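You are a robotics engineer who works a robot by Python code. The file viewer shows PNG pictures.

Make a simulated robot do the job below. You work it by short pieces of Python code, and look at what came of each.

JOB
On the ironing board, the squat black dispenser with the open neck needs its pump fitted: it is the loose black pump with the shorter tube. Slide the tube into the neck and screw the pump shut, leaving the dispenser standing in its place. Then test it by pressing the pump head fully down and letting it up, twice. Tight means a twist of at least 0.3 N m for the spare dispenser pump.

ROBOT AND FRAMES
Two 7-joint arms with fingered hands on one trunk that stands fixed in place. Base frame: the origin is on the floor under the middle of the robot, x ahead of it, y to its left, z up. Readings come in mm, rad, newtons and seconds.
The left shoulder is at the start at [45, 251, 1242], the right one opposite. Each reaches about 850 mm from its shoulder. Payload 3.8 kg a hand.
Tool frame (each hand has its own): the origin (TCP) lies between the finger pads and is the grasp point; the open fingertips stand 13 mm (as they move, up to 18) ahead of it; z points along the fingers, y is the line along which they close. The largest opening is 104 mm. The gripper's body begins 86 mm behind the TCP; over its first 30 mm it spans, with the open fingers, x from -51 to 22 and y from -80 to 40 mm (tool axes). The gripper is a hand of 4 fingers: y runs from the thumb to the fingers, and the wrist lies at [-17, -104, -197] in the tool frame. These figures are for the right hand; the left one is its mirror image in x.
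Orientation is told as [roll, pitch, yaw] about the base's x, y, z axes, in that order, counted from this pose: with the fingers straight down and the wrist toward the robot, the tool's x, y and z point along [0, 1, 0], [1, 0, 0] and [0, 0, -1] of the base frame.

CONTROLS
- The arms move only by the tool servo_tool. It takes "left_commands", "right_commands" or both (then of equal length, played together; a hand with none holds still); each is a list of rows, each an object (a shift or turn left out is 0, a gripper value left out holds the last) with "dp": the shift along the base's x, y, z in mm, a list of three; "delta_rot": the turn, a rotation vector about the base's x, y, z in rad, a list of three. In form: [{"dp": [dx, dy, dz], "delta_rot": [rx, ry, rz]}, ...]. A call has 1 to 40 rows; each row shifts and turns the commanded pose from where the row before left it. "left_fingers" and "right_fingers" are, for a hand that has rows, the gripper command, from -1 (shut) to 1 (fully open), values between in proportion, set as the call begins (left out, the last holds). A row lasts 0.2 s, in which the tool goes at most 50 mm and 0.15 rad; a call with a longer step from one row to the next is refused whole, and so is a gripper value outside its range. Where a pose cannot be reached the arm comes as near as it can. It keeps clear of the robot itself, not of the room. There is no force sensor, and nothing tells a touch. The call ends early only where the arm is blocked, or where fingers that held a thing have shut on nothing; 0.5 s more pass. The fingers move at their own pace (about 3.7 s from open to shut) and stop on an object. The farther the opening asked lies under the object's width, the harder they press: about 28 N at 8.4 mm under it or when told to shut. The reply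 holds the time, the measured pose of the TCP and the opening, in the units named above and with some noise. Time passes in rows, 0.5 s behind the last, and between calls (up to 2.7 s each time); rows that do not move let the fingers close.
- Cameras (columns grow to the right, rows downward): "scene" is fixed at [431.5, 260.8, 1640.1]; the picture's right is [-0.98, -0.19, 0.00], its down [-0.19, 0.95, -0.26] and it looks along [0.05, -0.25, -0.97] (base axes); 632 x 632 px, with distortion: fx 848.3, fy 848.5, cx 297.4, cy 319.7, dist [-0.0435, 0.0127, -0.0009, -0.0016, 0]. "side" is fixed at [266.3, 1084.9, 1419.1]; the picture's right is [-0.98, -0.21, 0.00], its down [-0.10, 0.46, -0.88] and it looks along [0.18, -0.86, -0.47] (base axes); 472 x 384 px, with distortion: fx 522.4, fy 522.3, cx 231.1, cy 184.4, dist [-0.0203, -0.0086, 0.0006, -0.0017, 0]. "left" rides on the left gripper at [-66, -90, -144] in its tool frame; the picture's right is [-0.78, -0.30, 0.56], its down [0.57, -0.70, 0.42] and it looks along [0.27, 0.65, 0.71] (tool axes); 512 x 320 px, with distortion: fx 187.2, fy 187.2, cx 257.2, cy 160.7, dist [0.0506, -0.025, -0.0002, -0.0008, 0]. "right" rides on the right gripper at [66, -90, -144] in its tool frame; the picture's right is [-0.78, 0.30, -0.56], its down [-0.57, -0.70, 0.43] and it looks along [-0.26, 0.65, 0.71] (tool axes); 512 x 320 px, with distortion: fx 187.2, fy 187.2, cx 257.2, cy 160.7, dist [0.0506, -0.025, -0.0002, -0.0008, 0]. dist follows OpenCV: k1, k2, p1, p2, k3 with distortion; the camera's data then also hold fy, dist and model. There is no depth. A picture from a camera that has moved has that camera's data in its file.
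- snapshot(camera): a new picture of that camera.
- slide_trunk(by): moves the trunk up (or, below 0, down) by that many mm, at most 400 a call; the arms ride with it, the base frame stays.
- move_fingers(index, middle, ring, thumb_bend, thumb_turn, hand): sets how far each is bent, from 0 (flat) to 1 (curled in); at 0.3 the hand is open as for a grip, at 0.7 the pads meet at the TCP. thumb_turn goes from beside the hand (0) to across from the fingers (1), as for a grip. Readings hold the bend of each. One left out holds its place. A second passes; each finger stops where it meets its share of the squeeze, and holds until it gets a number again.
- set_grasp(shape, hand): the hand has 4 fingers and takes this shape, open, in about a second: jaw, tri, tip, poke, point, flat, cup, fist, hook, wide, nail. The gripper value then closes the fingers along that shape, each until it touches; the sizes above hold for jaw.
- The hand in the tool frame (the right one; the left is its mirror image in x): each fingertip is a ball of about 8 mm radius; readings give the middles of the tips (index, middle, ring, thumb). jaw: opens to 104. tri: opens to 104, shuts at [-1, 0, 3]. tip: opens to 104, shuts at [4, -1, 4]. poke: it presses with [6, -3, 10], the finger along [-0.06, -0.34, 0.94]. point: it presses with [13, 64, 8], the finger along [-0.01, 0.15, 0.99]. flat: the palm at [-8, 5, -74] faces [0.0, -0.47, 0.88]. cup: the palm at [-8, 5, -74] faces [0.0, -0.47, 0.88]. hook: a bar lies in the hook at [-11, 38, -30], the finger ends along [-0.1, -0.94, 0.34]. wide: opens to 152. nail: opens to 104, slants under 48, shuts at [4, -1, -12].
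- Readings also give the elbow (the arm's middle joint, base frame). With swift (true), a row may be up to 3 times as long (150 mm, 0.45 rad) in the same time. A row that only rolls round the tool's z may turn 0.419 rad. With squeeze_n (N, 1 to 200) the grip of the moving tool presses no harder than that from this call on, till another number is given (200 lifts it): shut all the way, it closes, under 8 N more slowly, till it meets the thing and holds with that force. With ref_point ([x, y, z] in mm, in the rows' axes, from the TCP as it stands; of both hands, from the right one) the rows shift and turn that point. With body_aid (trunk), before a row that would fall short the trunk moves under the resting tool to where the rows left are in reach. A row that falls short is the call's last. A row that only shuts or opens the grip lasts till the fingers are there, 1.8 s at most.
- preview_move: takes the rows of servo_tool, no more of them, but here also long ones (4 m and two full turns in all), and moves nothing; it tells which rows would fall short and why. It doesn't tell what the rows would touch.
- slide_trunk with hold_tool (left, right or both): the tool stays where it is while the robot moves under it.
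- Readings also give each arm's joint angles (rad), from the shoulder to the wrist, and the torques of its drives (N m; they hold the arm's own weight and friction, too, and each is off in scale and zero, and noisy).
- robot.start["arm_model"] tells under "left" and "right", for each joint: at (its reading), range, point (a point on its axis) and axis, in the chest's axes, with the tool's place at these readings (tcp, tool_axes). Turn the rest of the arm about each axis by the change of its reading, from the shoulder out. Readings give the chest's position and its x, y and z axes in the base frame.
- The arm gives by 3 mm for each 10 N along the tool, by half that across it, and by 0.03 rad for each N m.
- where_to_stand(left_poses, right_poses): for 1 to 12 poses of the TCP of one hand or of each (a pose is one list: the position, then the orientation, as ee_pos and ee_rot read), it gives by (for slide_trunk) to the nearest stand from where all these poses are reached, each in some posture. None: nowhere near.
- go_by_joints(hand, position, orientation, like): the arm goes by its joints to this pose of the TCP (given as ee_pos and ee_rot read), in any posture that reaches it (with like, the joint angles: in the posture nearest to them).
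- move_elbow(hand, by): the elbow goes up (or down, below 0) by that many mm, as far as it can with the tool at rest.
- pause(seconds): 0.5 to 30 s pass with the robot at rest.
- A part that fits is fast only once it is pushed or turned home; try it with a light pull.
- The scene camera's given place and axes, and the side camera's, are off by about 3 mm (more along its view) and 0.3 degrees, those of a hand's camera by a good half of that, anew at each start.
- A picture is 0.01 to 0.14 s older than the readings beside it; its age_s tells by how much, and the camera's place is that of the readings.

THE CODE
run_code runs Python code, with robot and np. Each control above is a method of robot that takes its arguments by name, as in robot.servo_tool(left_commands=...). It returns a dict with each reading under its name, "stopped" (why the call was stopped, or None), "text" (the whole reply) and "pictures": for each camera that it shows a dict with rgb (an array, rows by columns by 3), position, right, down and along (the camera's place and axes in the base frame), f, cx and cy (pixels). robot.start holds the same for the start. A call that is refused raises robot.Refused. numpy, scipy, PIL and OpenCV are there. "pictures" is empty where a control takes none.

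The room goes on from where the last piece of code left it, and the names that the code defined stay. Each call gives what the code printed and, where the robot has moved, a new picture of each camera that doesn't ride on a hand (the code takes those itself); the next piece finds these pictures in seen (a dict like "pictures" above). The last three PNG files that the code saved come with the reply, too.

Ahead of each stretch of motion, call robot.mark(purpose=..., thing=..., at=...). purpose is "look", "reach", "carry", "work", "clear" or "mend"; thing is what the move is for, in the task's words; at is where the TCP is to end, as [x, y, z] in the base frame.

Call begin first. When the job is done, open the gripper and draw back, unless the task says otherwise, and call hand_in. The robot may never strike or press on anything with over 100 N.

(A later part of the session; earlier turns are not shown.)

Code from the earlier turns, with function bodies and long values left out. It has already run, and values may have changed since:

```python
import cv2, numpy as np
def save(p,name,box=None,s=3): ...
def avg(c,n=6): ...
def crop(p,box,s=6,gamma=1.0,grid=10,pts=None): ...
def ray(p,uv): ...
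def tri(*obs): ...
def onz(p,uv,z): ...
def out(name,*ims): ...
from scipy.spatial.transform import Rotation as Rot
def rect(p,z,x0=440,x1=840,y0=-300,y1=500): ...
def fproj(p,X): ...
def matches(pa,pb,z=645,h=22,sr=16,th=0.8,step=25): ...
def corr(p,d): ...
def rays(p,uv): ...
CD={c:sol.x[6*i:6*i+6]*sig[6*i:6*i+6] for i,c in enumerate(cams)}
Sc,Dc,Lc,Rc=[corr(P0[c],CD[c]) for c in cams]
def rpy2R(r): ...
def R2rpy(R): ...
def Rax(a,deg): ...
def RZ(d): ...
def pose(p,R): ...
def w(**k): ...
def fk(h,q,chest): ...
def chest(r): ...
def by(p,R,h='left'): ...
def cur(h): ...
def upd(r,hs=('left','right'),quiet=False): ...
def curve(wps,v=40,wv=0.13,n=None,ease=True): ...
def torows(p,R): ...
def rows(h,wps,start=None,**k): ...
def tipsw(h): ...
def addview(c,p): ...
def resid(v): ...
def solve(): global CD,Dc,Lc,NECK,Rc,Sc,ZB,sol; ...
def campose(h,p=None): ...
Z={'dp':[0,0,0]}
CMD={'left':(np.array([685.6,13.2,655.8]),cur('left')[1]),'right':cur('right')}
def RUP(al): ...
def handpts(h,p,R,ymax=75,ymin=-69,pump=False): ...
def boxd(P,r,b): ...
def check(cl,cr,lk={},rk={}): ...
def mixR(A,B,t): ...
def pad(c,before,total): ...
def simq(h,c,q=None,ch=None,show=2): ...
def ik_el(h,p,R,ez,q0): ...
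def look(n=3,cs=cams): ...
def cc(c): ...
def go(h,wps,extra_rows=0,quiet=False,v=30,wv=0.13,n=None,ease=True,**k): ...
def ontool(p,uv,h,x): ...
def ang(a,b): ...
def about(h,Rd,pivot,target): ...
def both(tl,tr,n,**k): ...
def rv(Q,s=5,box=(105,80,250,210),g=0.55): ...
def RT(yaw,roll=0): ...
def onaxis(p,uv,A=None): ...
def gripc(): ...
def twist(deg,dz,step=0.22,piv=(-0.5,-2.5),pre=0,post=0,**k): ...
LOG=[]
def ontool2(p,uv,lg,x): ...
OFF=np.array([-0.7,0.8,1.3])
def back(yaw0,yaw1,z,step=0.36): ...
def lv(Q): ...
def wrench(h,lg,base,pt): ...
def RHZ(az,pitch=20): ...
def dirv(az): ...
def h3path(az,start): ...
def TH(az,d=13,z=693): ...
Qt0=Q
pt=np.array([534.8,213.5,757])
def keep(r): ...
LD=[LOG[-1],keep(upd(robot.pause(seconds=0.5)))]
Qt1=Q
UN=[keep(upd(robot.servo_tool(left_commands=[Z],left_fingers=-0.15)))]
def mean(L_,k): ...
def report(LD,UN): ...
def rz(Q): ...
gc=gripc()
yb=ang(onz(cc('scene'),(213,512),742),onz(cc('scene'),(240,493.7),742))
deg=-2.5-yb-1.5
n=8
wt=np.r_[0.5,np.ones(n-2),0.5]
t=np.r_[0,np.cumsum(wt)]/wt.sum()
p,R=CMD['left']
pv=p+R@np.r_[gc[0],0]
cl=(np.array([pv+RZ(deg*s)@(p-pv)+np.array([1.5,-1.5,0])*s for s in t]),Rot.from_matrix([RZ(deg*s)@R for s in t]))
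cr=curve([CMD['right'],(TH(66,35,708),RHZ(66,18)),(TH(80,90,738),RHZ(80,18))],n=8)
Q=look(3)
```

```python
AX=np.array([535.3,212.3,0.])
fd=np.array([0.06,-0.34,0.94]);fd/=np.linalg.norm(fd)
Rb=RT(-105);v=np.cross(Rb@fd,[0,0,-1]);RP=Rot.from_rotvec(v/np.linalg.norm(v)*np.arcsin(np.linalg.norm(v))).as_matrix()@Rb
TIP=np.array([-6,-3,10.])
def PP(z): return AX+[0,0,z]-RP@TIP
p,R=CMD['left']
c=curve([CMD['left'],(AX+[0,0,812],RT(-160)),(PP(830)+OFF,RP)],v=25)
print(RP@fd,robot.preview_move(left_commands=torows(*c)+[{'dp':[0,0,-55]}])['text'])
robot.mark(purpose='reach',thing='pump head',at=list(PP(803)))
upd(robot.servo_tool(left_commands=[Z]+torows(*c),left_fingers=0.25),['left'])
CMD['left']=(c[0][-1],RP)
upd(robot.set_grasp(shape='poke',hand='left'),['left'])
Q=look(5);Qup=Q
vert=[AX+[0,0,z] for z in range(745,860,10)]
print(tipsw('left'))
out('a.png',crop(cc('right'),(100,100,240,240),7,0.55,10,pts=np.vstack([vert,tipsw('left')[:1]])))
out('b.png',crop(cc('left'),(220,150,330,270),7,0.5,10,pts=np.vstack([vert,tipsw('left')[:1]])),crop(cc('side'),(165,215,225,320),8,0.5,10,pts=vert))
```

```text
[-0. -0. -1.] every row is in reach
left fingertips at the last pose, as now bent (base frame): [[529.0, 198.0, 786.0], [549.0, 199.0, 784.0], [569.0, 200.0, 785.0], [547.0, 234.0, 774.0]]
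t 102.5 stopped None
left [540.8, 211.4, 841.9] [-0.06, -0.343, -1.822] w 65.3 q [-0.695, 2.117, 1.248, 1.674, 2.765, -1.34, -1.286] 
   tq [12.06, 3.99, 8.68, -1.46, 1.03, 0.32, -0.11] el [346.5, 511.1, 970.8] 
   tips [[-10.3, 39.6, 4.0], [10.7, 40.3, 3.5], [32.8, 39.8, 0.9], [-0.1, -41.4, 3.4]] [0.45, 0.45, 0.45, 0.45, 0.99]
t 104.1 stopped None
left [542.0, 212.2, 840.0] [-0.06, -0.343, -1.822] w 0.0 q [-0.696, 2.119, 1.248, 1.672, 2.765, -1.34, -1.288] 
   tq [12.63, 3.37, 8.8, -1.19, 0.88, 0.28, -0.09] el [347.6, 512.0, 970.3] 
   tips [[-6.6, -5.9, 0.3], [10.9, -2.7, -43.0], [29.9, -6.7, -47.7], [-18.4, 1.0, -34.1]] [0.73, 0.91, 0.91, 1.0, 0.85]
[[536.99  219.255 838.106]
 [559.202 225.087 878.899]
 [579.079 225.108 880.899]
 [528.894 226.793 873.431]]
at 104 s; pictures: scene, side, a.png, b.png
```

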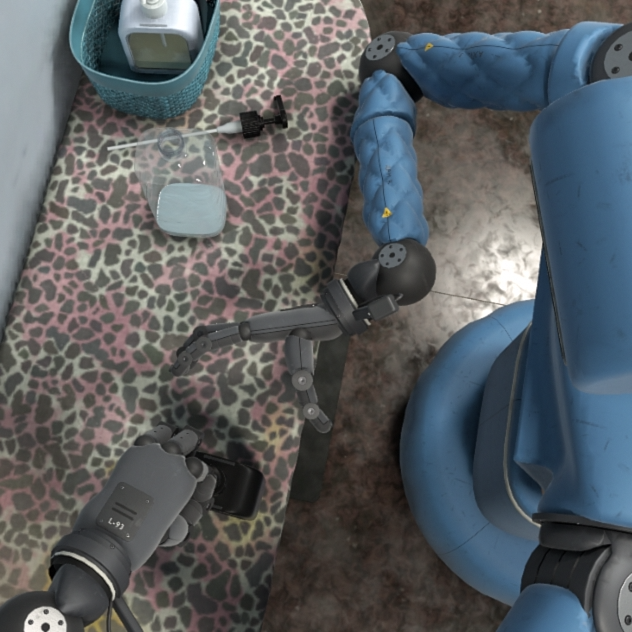

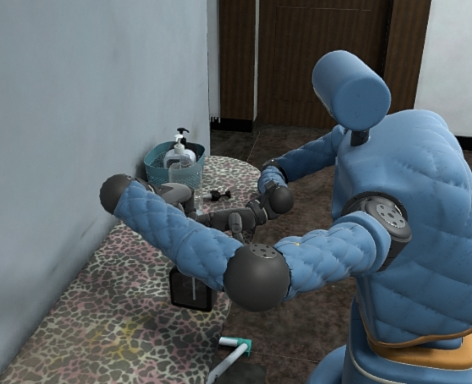

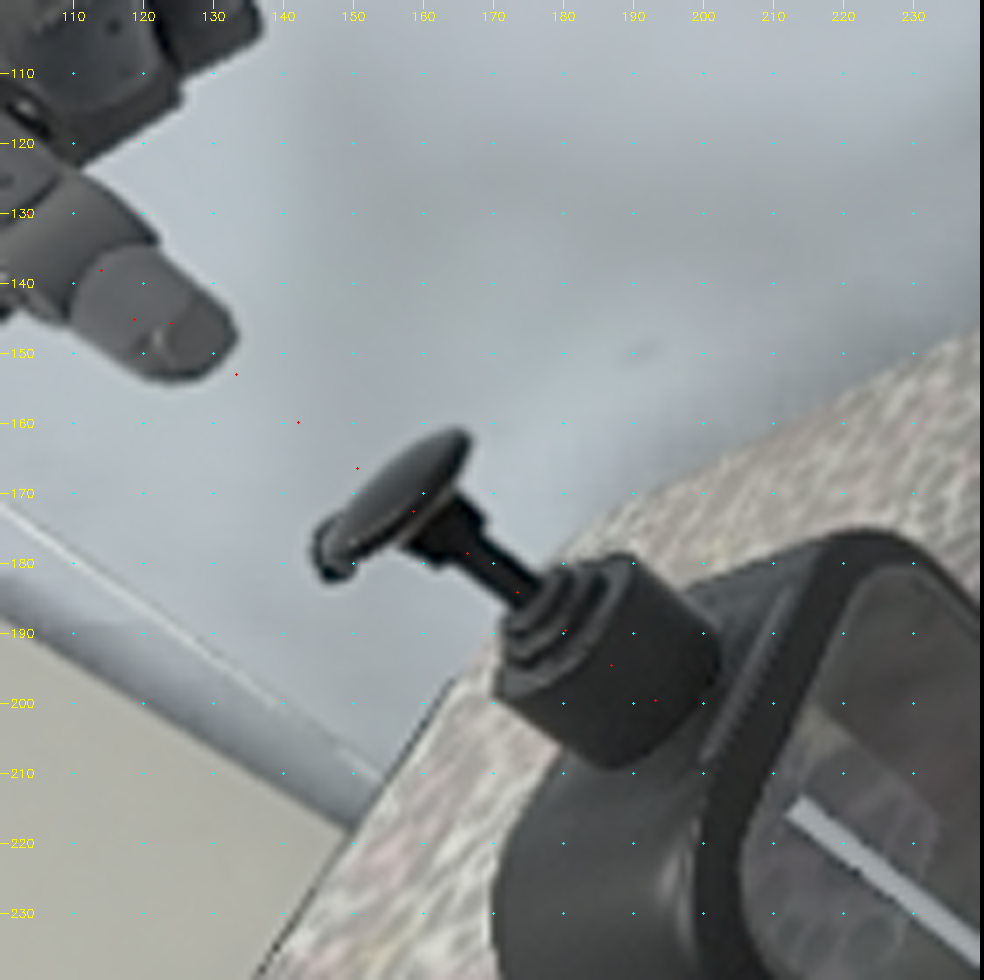

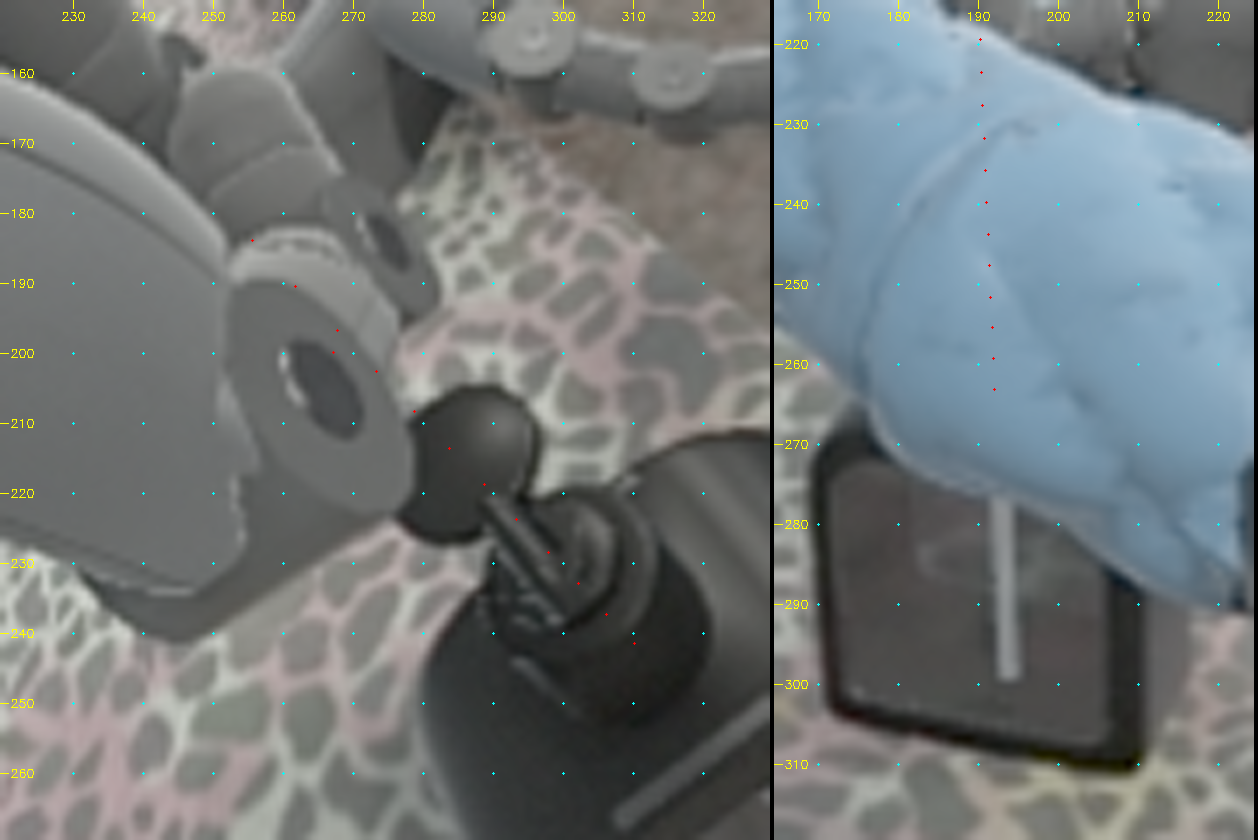

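```python
hc=tri((cc('left'),(285.5,216)),(cc('right'),(156.3,171)));print(hc)
for n_,uv in dict(top=(153.5,168.5),hb1=(169,173.7),hb2=(162.3,181),s1=(180.5,180),s2=(171.5,190)).items(): print(n_,onaxis(cc('right'),uv))
d=np.array([535.4,213.0,0])-tipsw('left')[0];d[2]=0;print(d)
p,R=CMD['left'];PH=p+d+[0,0,-20]
BP=np.mean([[12.06,3.99,8.68,-1.46,1.03,0.32,-0.11],[12.63,3.37,8.8,-1.19,0.88,0.28,-0.09]],0)
robot.mark(purpose='work',thing='press the pump head fully down (1st)',at=list(PH+[0,0,-26]))
rw=torows(*curve([CMD['left'],(PH,R)],n=3))+[{'dp':[0,0,-26/6]}]*6
r=upd(robot.servo_tool(left_commands=rw),['left']);CMD['left']=(PH+[0,0,-26],R)
pt=np.array([535.4,213,790]);print(wrench('left',r,BP,pt),tipsw('left')[0])
Q=look(5,['right','left'])
def pz(Q): return crop(corr(Q['right'],CD['right']),(130,140,220,220),8,0.55,10,pts=vert)
out('a.png',pz(Qup),pz(Q))
out('b.png',crop(cc('left'),(220,150,330,270),7,0.5,10,pts=vert))
```

```text
(array([535.2, 210.8, 798.6]), [1.0, 1.0])
top [  0.1 801.6]
hb1 [  5.6 786.6]
hb2 [ -4.4 786.1]
s1 [  8.  772.5]
s2 [ -6. 772.]
[-1.59  -6.255  0.   ]
t 106.4 stopped None
left [542.5, 205.5, 803.7] [-0.057, -0.354, -1.816] w 0.0 q [-0.761, 2.11, 1.222, 1.707, 2.745, -1.269, -1.351] 
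   tq [6.75, 4.66, 2.96, 1.41, -1.48, -0.8, -0.24] el [345.2, 514.8, 957.0] 
   tips [[-7.6, 4.1, 4.4], [10.8, -4.5, -46.3], [29.7, -6.7, -53.9], [-11.0, -6.2, -38.8]] [0.69, 0.93, 0.95, 1.0, 0.94]
(array([ -5.04,  -1.08, -15.62,   0.51,  -0.19,   0.  ]), array([2.02, 0.88, 0.77, 0.19, 0.33, 0.32])) [533.629 202.34  801.407]
at 106 s; pictures: scene, side, a.png, b.png
```

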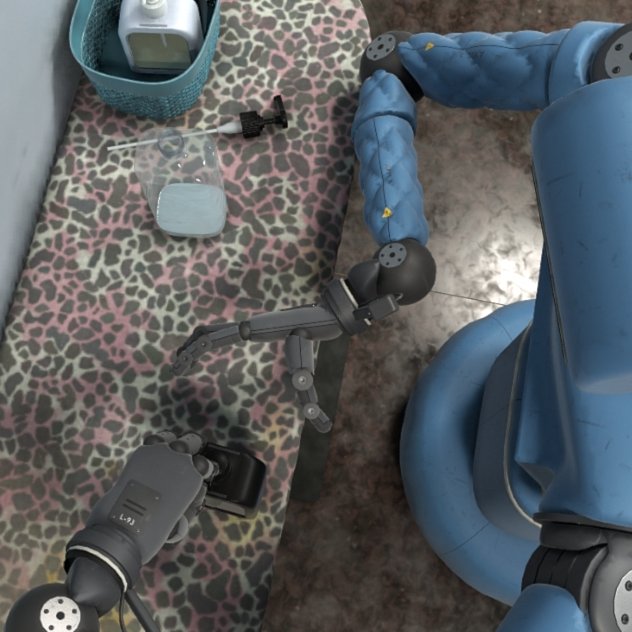

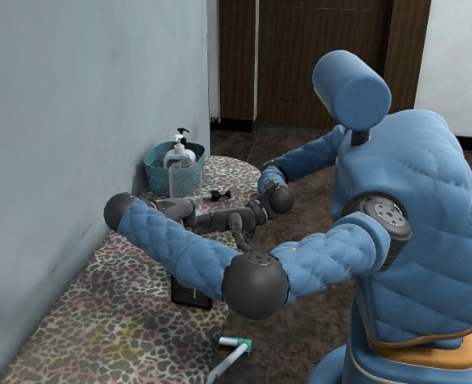

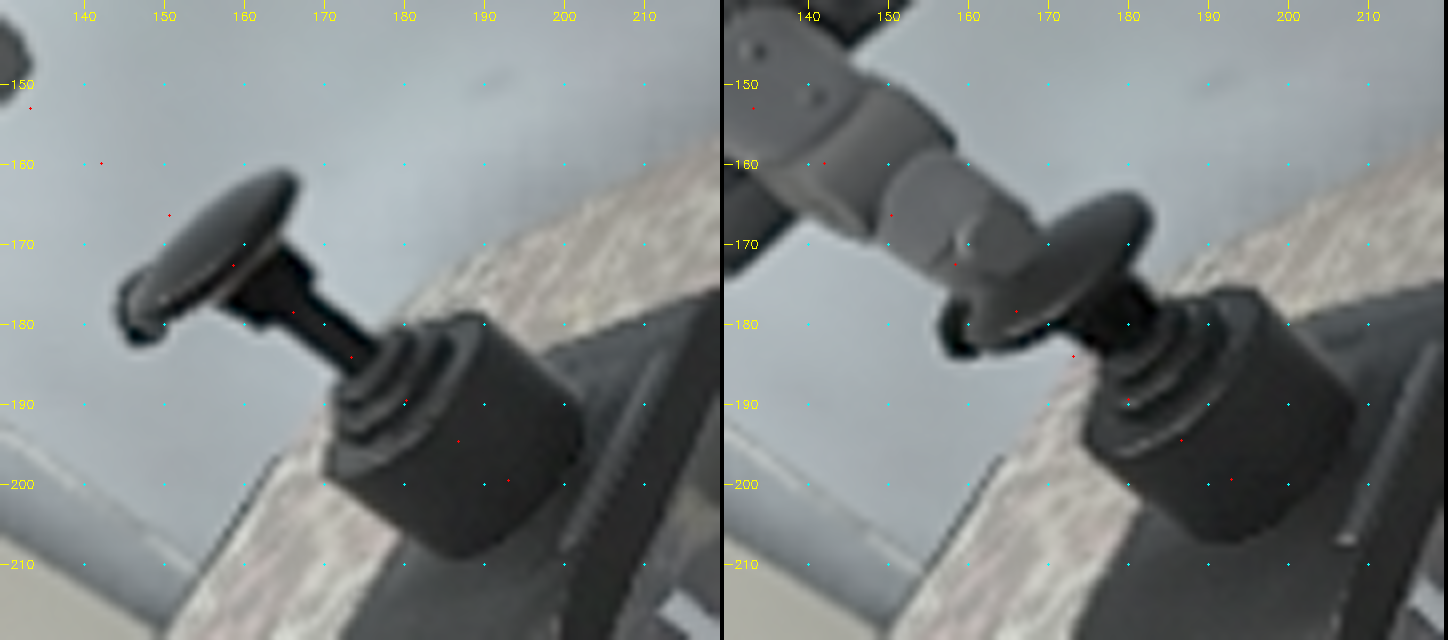

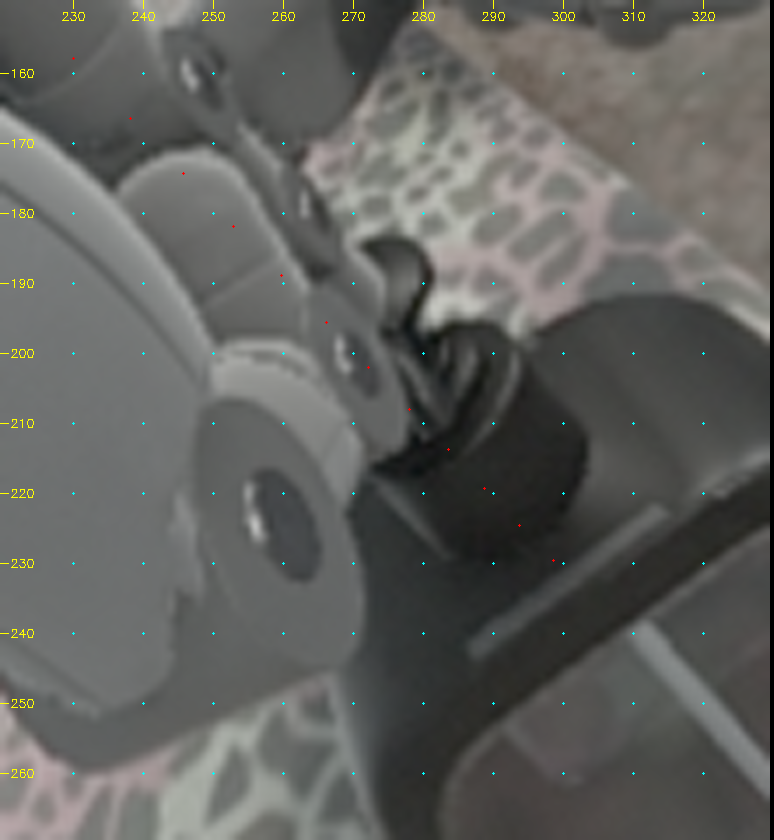

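```python
Qlean=Q
print('head',tri((cc('left'),(271,195)),(cc('right'),(171,173.5))))
cu=lambda c:corr(Qup[c],CD[c])
print('collar before',tri((cu('left'),(307,239)),(cu('right'),(186.5,194))),'now',tri((cc('left'),(289.5,215.5)),(cc('right'),(191.5,191.3))))
print('bar',onz(cu('left'),(307.5,267),742),onz(cc('left'),(287,242.5),744))
print(onaxis(cc('right'),(171,173.5)),onaxis(cc('right'),(191.5,191.3)),onaxis(cu('right'),(186.5,194)),onaxis(cc('right'),(160,167)))
Q.update(look(3,['scene','side']))
out('c.png',crop(cc('scene'),(150,420,280,540),6,0.5,10),crop(Sc,(150,420,280,540),6,0.5,10))
out('a.png',crop(cu('right'),(30,50,280,300),3,0.55,20),crop(cc('right'),(30,50,280,300),3,0.55,20))
```

```text
head (array([532.8, 196. , 788.9]), [0.4, 0.4])
collar before (array([536.3, 214.1, 754.8]), [0.6, 0.6]) now (array([533.8, 200.8, 756.9]), [0.7, 0.7])
bar [554.681 230.612 742.   ] [552.958 214.102 744.   ]
[  7.2 785. ] [  6.1 753.3] [  0.3 755.9] [  5.3 798. ]
at 106 s; pictures: c.png, a.png
```

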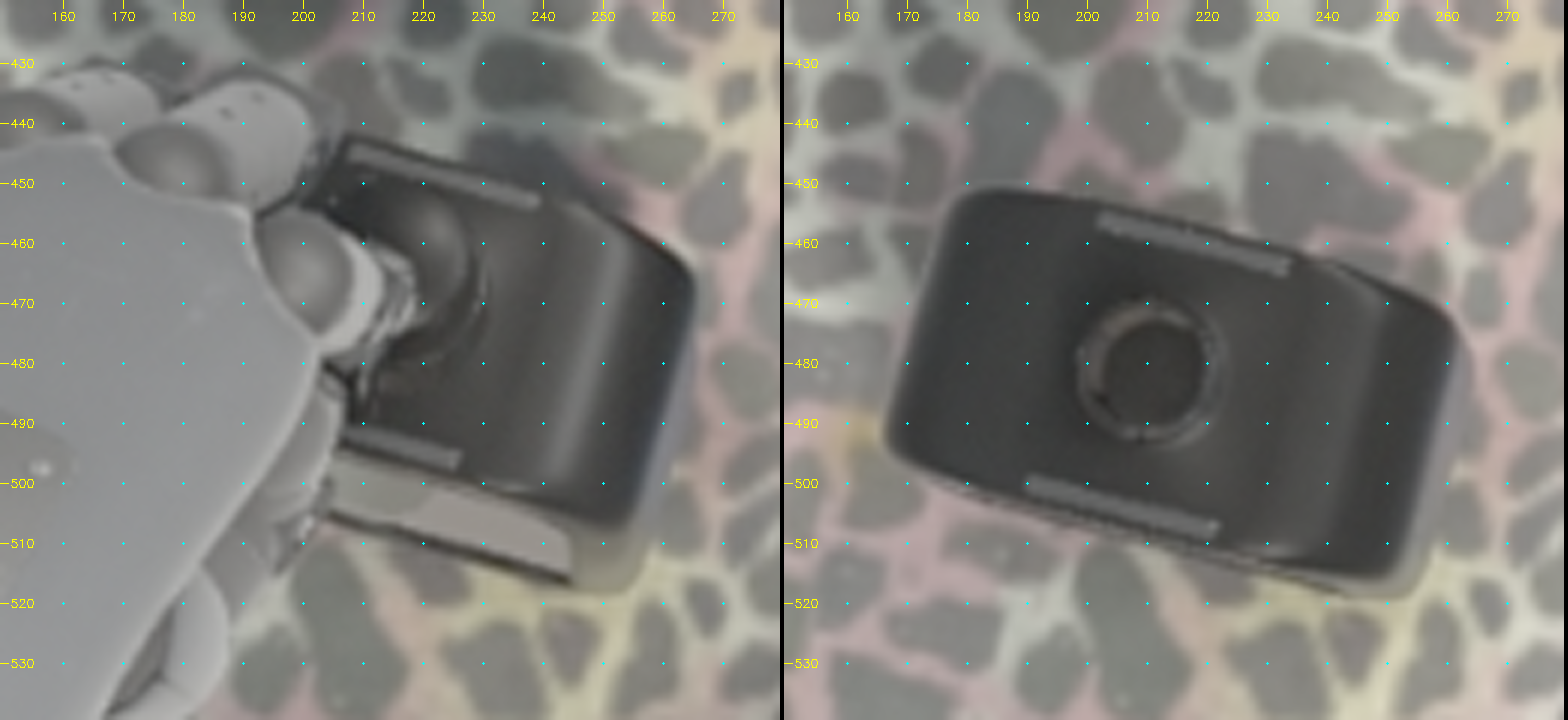

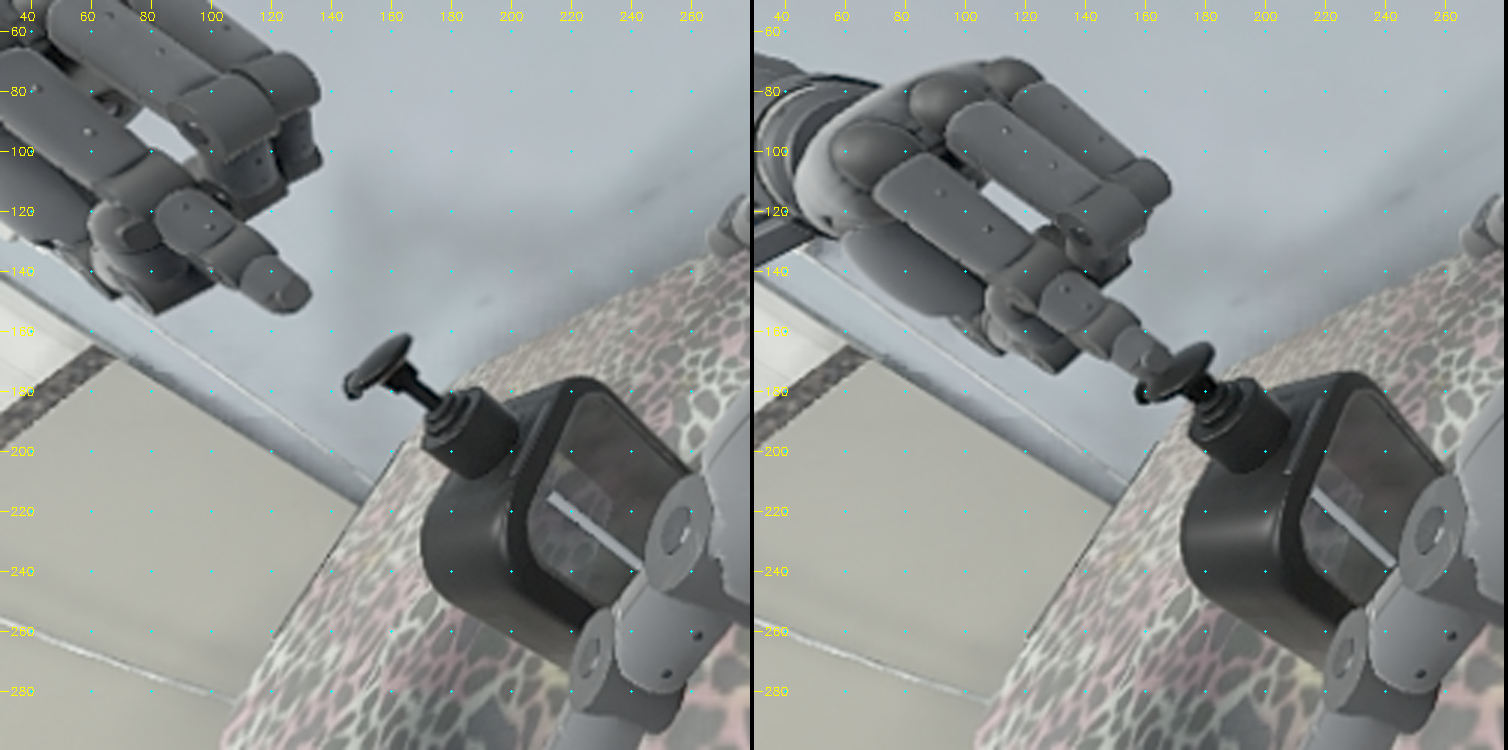

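```python
p,R=CMD['left']
robot.mark(purpose='mend',thing='stand the dispenser flat under the pressed pump head',at=list(p+[2,14,-3]))
r=go('left',[(p+[2,14,-3],R)],n=5)
print(wrench('left',r,BP,pt),tipsw('left')[0],CMD['left'][0]-cur('left')[0])
Q=look(5)
out('a.png',pz(Qup),pz(Q))
out('b.png',crop(cc('left'),(220,150,330,270),6,0.5,10,pts=vert),crop(cc('scene'),(150,420,280,540),6,0.5,10))
```

```text
t 108.0 stopped None
left [543.2, 219.3, 802.5] [-0.057, -0.352, -1.819] w 0.0 q [-0.764, 2.093, 1.216, 1.684, 2.745, -1.304, -1.372] 
   tq [5.24, 3.8, 2.0, 0.23, -2.13, -0.14, -0.45] el [344.6, 516.9, 955.8] 
   tips [[-7.4, 2.3, 3.5], [10.8, -4.5, -46.3], [29.7, -6.7, -53.9], [-6.4, -4.0, -39.9]] [0.7, 0.93, 0.95, 1.0, 1.0]
(array([ -1.88,   0.21, -19.7 ,  -0.27,  -0.02,   0.11]), array([2.05, 0.87, 0.77, 0.2 , 0.33, 0.35])) [535.055 218.044 800.409] [ -1.664   0.325 -10.154]
at 108 s; pictures: scene, side, a.png, b.png
```

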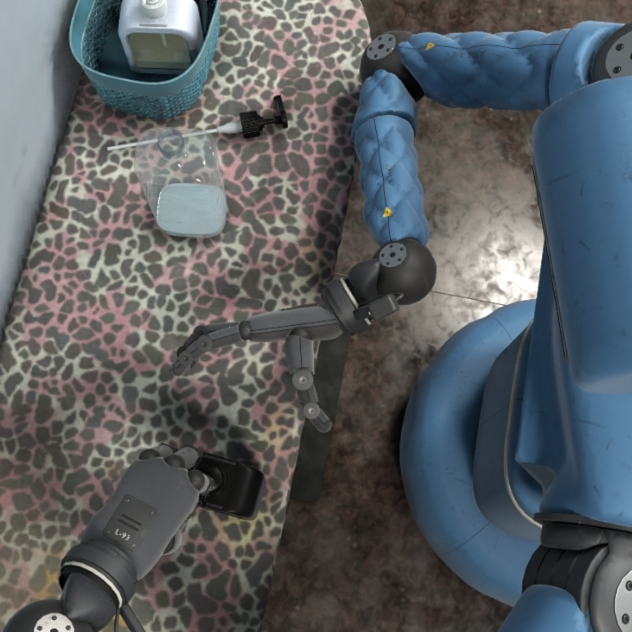

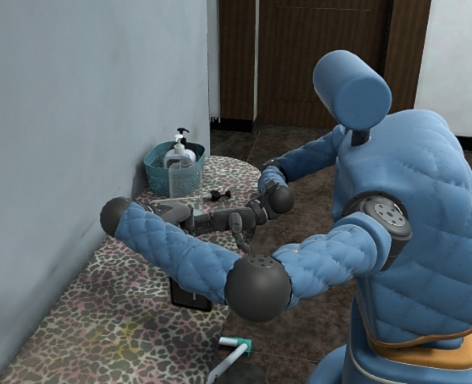

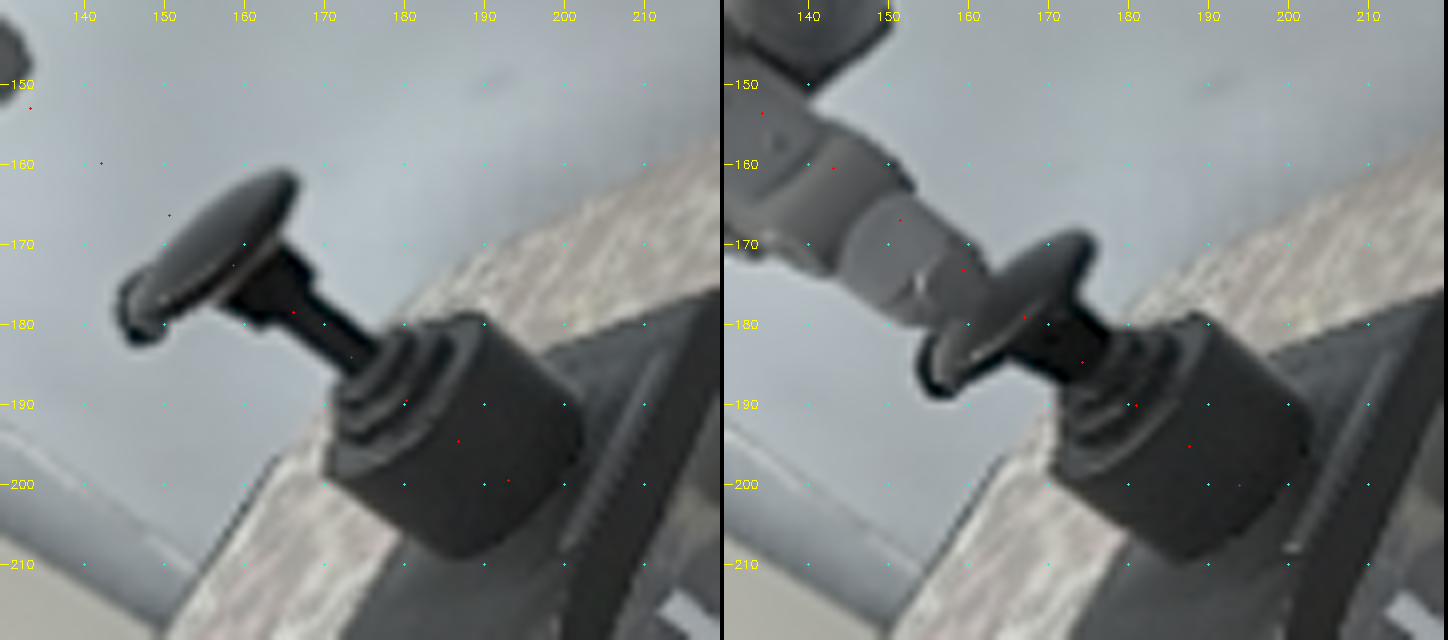

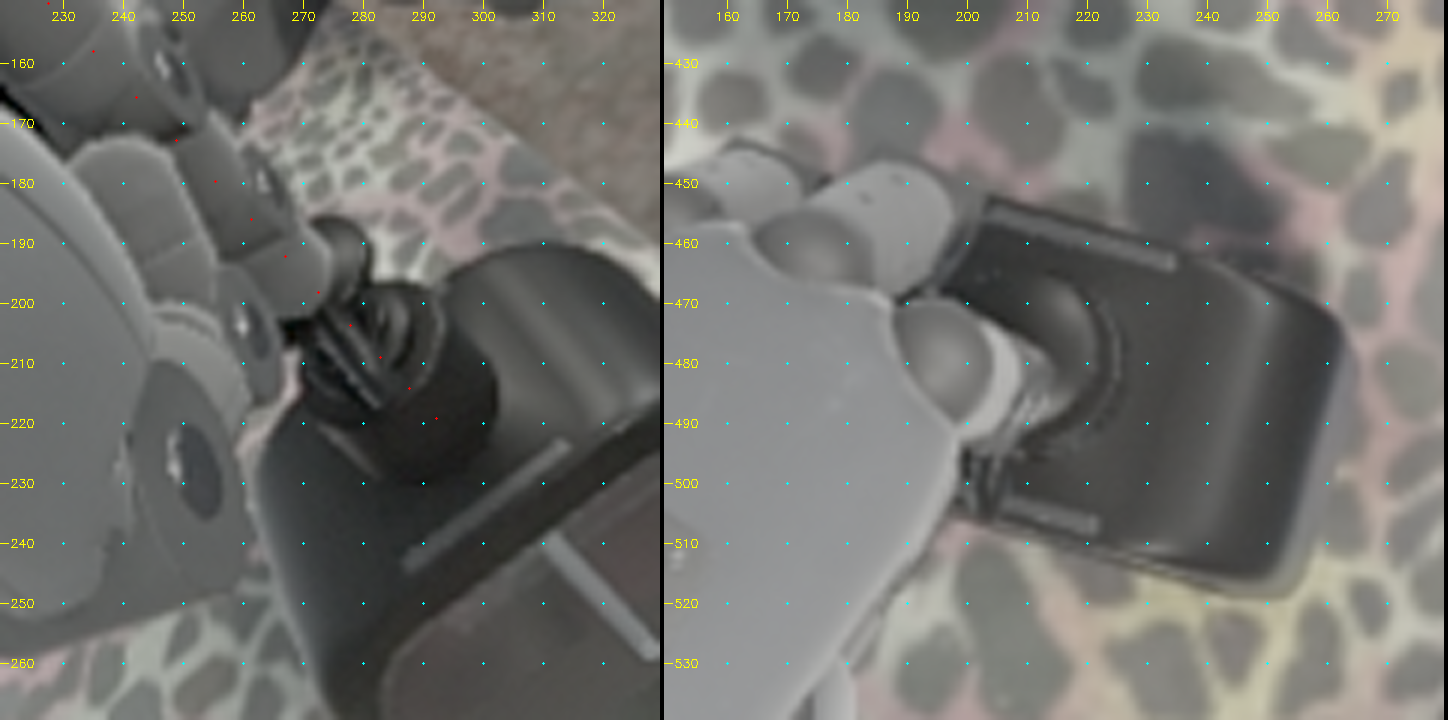

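```python
def shift(pa,pb,box,sr=16):
    A=cv2.resize(pa['rgb'].mean(2).astype(np.float32),None,fx=6,fy=6,interpolation=cv2.INTER_CUBIC);B=cv2.resize(pb['rgb'].mean(2).astype(np.float32),None,fx=6,fy=6,interpolation=cv2.INTER_CUBIC)
    x0,y0,x1,y1=[6*v for v in box];s=6*sr
    m=cv2.matchTemplate(B[y0-18:y1+s,x0-18:x1+s],A[y0:y1,x0:x1],cv2.TM_CCOEFF_NORMED);_,mx,_,l=cv2.minMaxLoc(m);return (np.array(l)-18)/6,round(mx,2)
def stroke(Q):
    a,m1=shift(Qup['right'],Q['right'],(160,158,171,170));b,m2=shift(Qup['right'],Q['right'],(182,175,205,195),3)
    z0=onaxis(cu('right'),(165,163))[1];z1=onaxis(cu('right'),np.array([165,163])+a-b)[1];return round(z0-z1,1),a,b,m1,m2
print(stroke(Q));Qd=Q
p,R=CMD['left']
robot.mark(purpose='work',thing='press the pump head fully down (1st)',at=list(p+[0,0,-3]))
r=go('left',[(p+[0,0,-3],R)],n=1)
print(wrench('left',r,BP,pt),tipsw('left')[0],CMD['left'][0]-cur('left')[0])
Q=look(5,['right']);print(stroke(Q))
out('a.png',pz(Qd),pz(Q))
```

```text
(np.float64(12.3), array([9.167, 7.5  ]), array([0.167, 0.167]), 0.99, 1.0)
t 108.5 stopped None
left [543.2, 218.8, 802.9] [-0.058, -0.359, -1.819] w 0.0 q [-0.768, 2.094, 1.218, 1.681, 2.749, -1.304, -1.377] 
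   tq [3.62, 4.47, 0.34, 0.23, -3.29, 0.17, -0.56] el [344.6, 516.9, 955.8] 
   tips [[-7.4, 2.3, 3.5], [10.8, -4.5, -46.3], [29.7, -6.7, -53.9], [-5.7, -2.5, -39.8]] [0.71, 0.93, 0.95, 1.0, 1.0]
(array([  0.13,  -1.19, -24.82,   0.11,   0.04,   0.01]), array([2.05, 0.87, 0.77, 0.2 , 0.33, 0.35])) [535.049 217.533 800.838] [ -1.664   0.825 -13.554]
(np.float64(12.3), array([9.833, 7.333]), array([0.667, 0.167]), 0.99, 0.99)
at 109 s; pictures: scene, side, a.png
```

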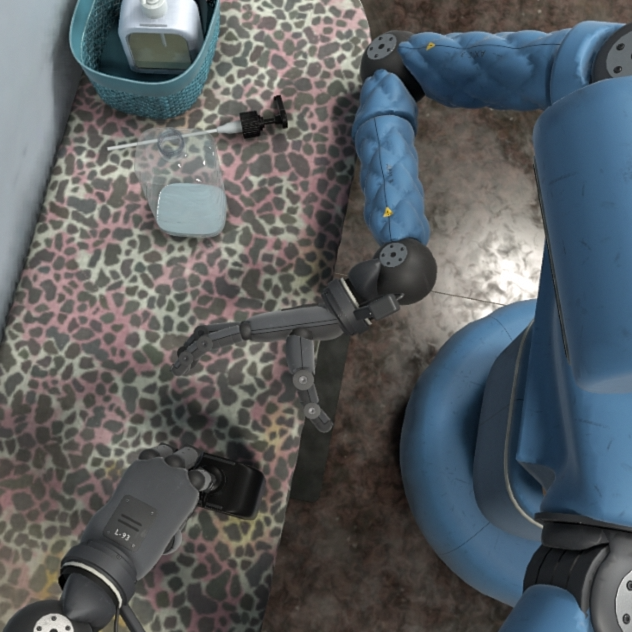

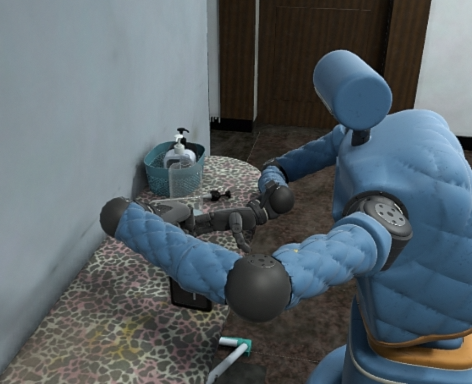

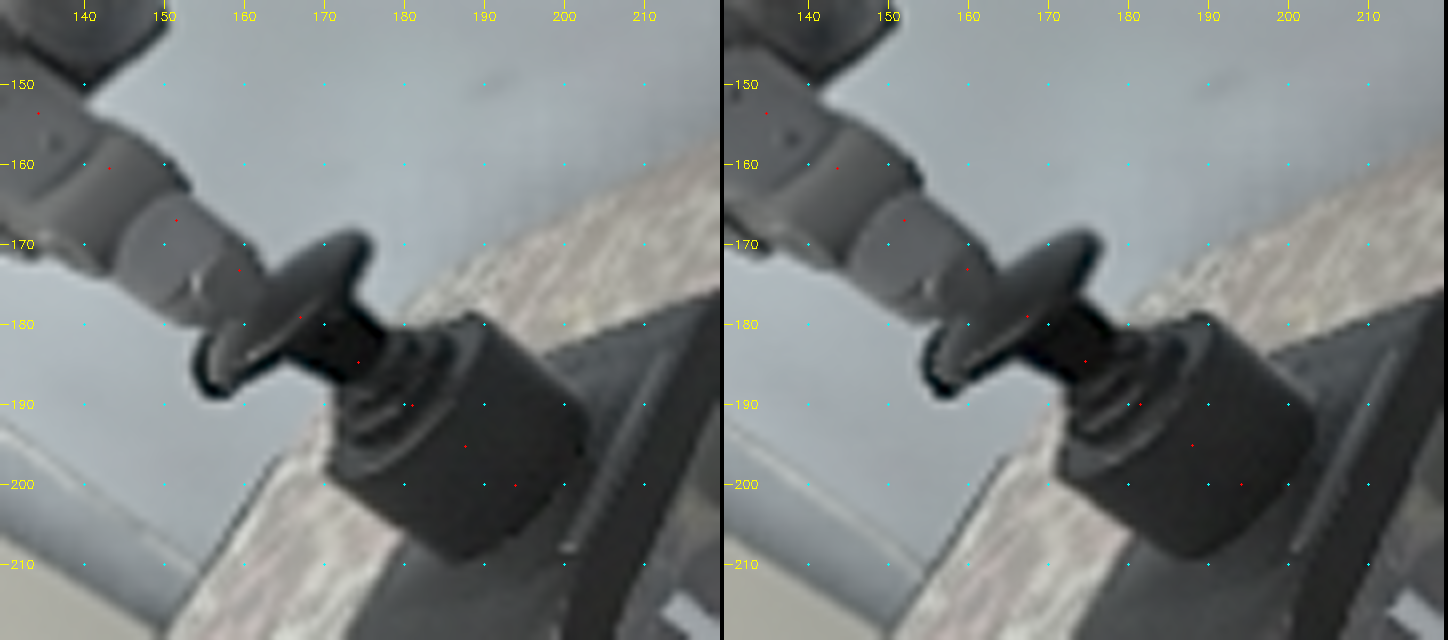

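```python
p,R=CMD['left'];PDOWN=p+[0,0,3]
robot.mark(purpose='work',thing='let the pump head up (1st)',at=list(p+[0,0,31]))
r=go('left',[(p+[0,0,31],R)],n=7)
print(wrench('left',r,BP,pt),tipsw('left')[0],CMD['left'][0]-cur('left')[0])
Q=look(5,['right','left']);print(stroke(Q))
out('a.png',pz(Qup),pz(Q))
out('b.png',crop(cc('left'),(220,150,330,270),6,0.5,10,pts=vert))
```

```text
t 110.4 stopped None
left [541.0, 219.3, 818.8] [-0.06, -0.343, -1.819] w 0.0 q [-0.723, 2.098, 1.223, 1.684, 2.751, -1.326, -1.332] 
   tq [12.33, 4.17, 8.61, -1.2, 0.94, 0.19, -0.11] el [345.3, 513.0, 963.0] 
   tips [[-6.5, -0.9, 2.9], [10.8, -4.5, -46.3], [29.7, -6.7, -53.9], [-5.7, -2.5, -39.8]] [0.71, 0.93, 0.95, 1.0, 1.0]
(array([ 0.97, -0.61, -0.01,  0.15,  0.21, -0.29]), array([2.04, 0.87, 0.78, 0.21, 0.36, 0.35])) [534.543 220.942 816.138] [0.536 0.325 1.546]
(np.float64(0.4), array([0.667, 0.333]), array([0.333, 0.167]), 1.0, 0.99)
at 110 s; pictures: scene, side, a.png, b.png
```

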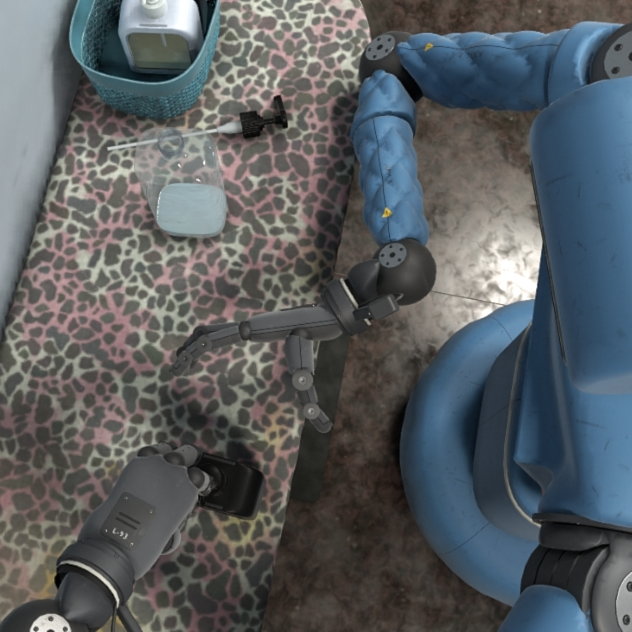

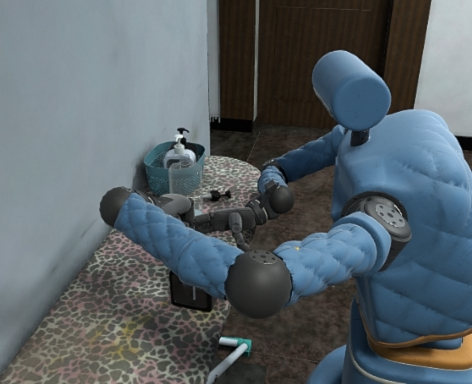

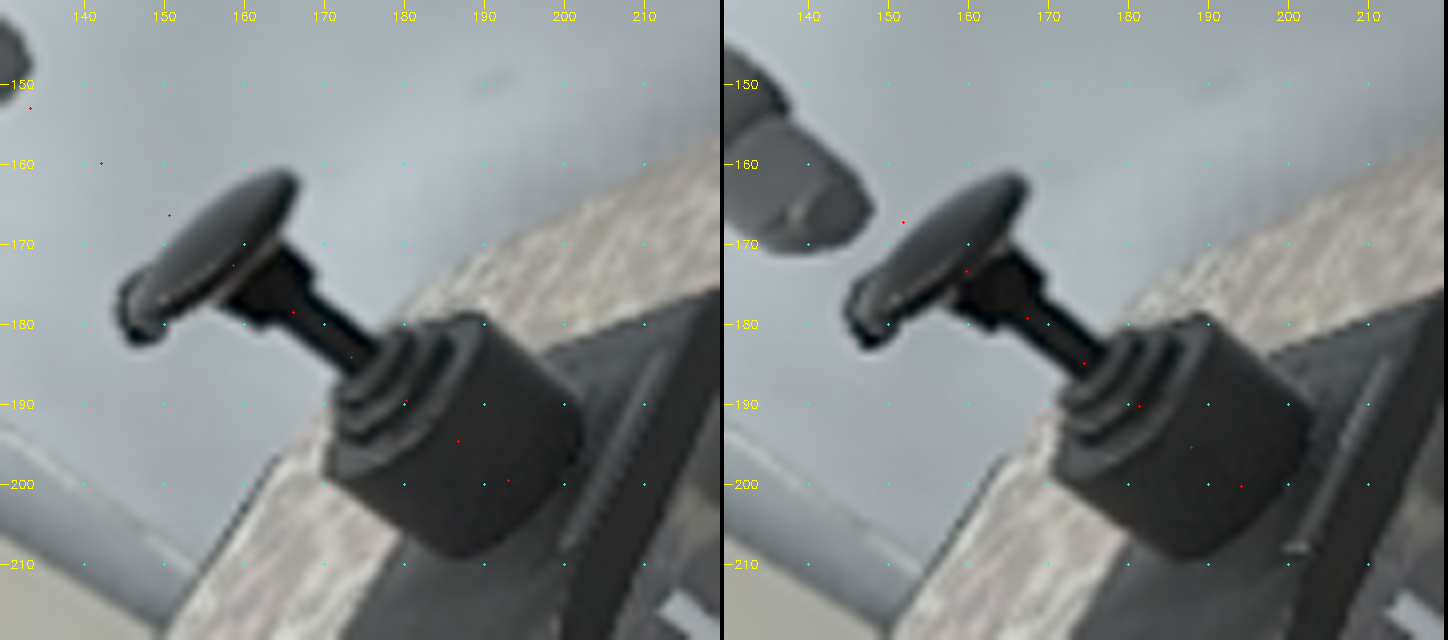

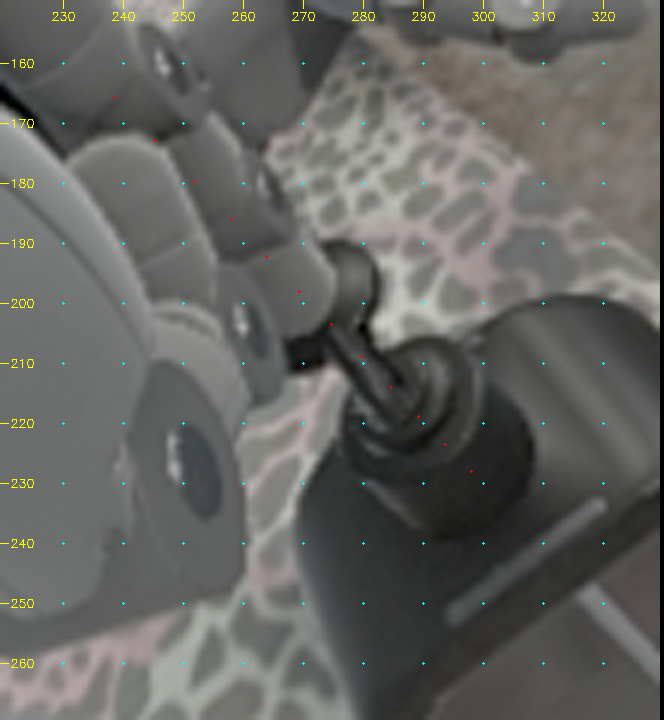

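```python
p,R=CMD['left']
rw=[{'dp':[0.3,-5,-1]},{'dp':[0,0,-3]}]+[{'dp':[0,0.5,-23.5/6]}]*6
pe=p+np.sum([x['dp'] for x in rw],0)
robot.mark(purpose='work',thing='press the pump head fully down (2nd)',at=list(pe))
r=upd(robot.servo_tool(left_commands=rw),['left']);CMD['left']=(pe,R)
print(wrench('left',r,BP,pt),tipsw('left')[0],CMD['left'][0]-cur('left')[0])
Q=look(5,['right','left']);print(stroke(Q))
out('a.png',pz(Qd),pz(Q))
```

```text
t 112.5 stopped None
left [543.3, 216.9, 800.8] [-0.056, -0.35, -1.817] w 0.0 q [-0.759, 2.094, 1.211, 1.695, 2.745, -1.292, -1.37] 
   tq [5.25, 3.12, 2.09, 0.69, -2.14, -0.76, -0.39] el [344.4, 517.6, 956.3] 
   tips [[-7.5, 1.0, 4.6], [10.8, -4.5, -46.3], [29.7, -6.7, -53.9], [-5.9, -3.7, -40.4]] [0.7, 0.93, 0.95, 1.0, 1.0]
(array([ -5.15,   2.25, -18.95,  -0.2 ,  -0.27,   0.31]), array([2.04, 0.87, 0.77, 0.2 , 0.33, 0.34])) [535.21  216.489 797.223] [-1.464  0.725 -7.954]
(np.float64(12.1), array([8.667, 7.667]), array([0.   , 0.333]), 0.99, 1.0)
at 112 s; pictures: scene, side, a.png
```

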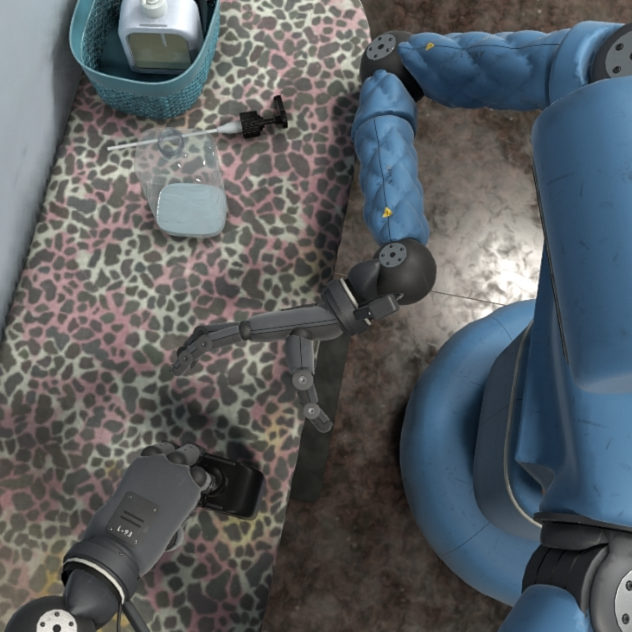

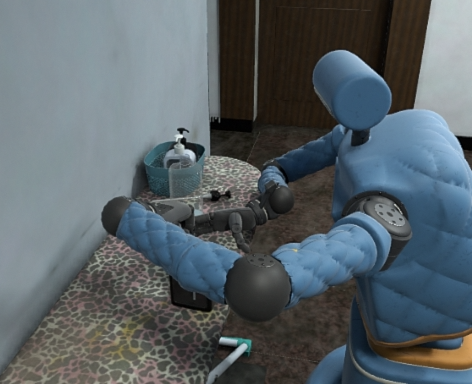

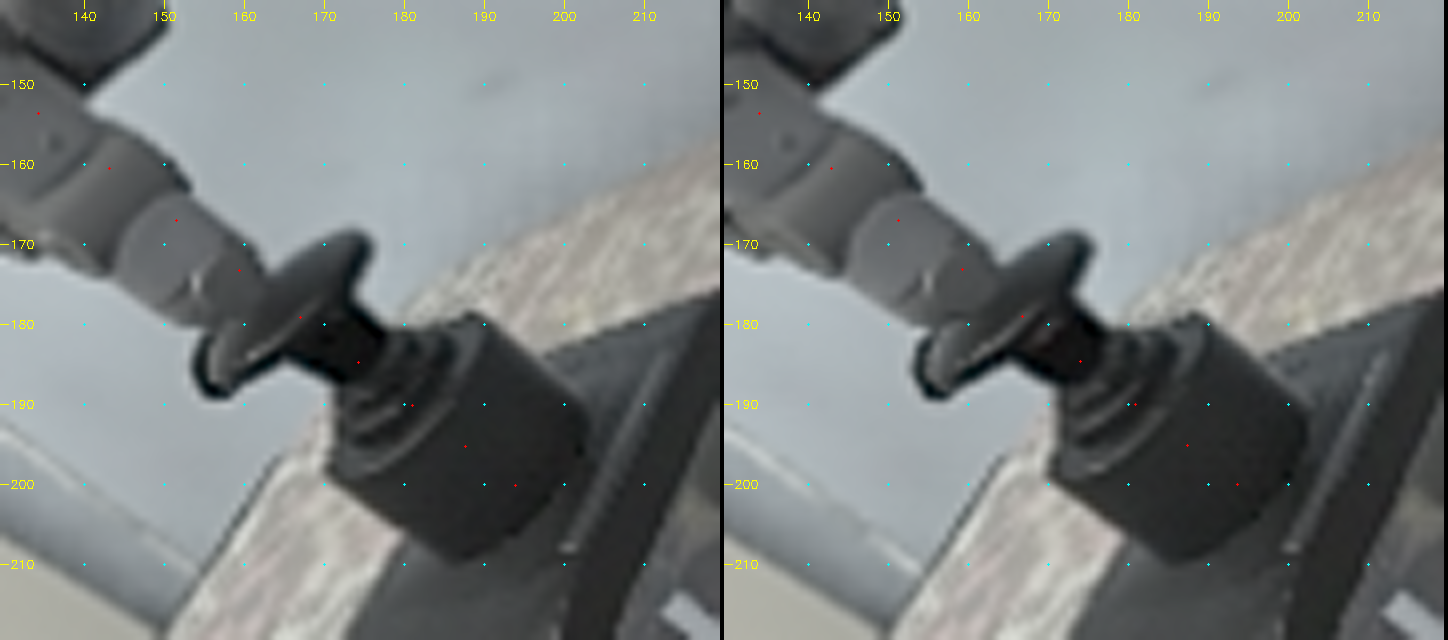

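```python
p,R=CMD['left']
c1=curve([CMD['left'],(p+[0,-2,28],R)],n=5,ease=False)
c2=curve([(p+[0,-2,28],R),(p+[-5,15,80],R),([500,320,940],RT(-90))],n=8)
cr=pad(curve([CMD['right'],([500,50,830],RHZ(82,25))],n=7),6,13)
rl=torows(*c1)+torows(*c2);rr=torows(*cr)
pv_=robot.preview_move(left_commands=rl,right_commands=rr)['text'];print(pv_)
if 'every row is in reach' in pv_:
    robot.mark(purpose='clear',thing='pump head (let it up, 2nd) and dispenser',at=[500,320,940])
    upd(robot.servo_tool(left_commands=rl,right_commands=rr))
    upd(robot.set_grasp(shape='jaw',hand='left'),['left'])
    Q=look(5)
    out('a.png',crop(cc('scene'),(150,430,280,540),5,0.5,10),crop(Sc,(150,430,280,540),5,0.5,10))
    out('b.png',crop(cc('side'),(155,220,235,325),7,0.5,10),crop(cc('right'),(110,150,280,300),5,0.55,10,pts=vert))
    out('c.png',crop(cc('scene'),(50,0,330,260),2.5,0.8,0),crop(Sc,(50,0,330,260),2.5,0.8,0))
```

```text
right hand would fall short: row 12, 13 (row 12: joint 4 at its end (1 is at the shoulder); short by 11.0 mm and 0.017 rad; the last pose is in reach with the trunk moved by 50.0 mm; with body_aid the robot looks for a place from which the rows are in reach)
left fingertips at the last pose, as now bent (base frame): [[493.0, 319.0, 935.0], [511.0, 324.0, 985.0], [530.0, 327.0, 993.0], [494.0, 324.0, 979.0]]
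right fingertips at the last pose, as now bent (base frame): [[579.0, 34.0, 848.0], [579.0, 23.0, 824.0], [577.0, 9.0, 802.0], [414.0, 50.0, 834.0]]
at 112 s; pictures: scene, side
```

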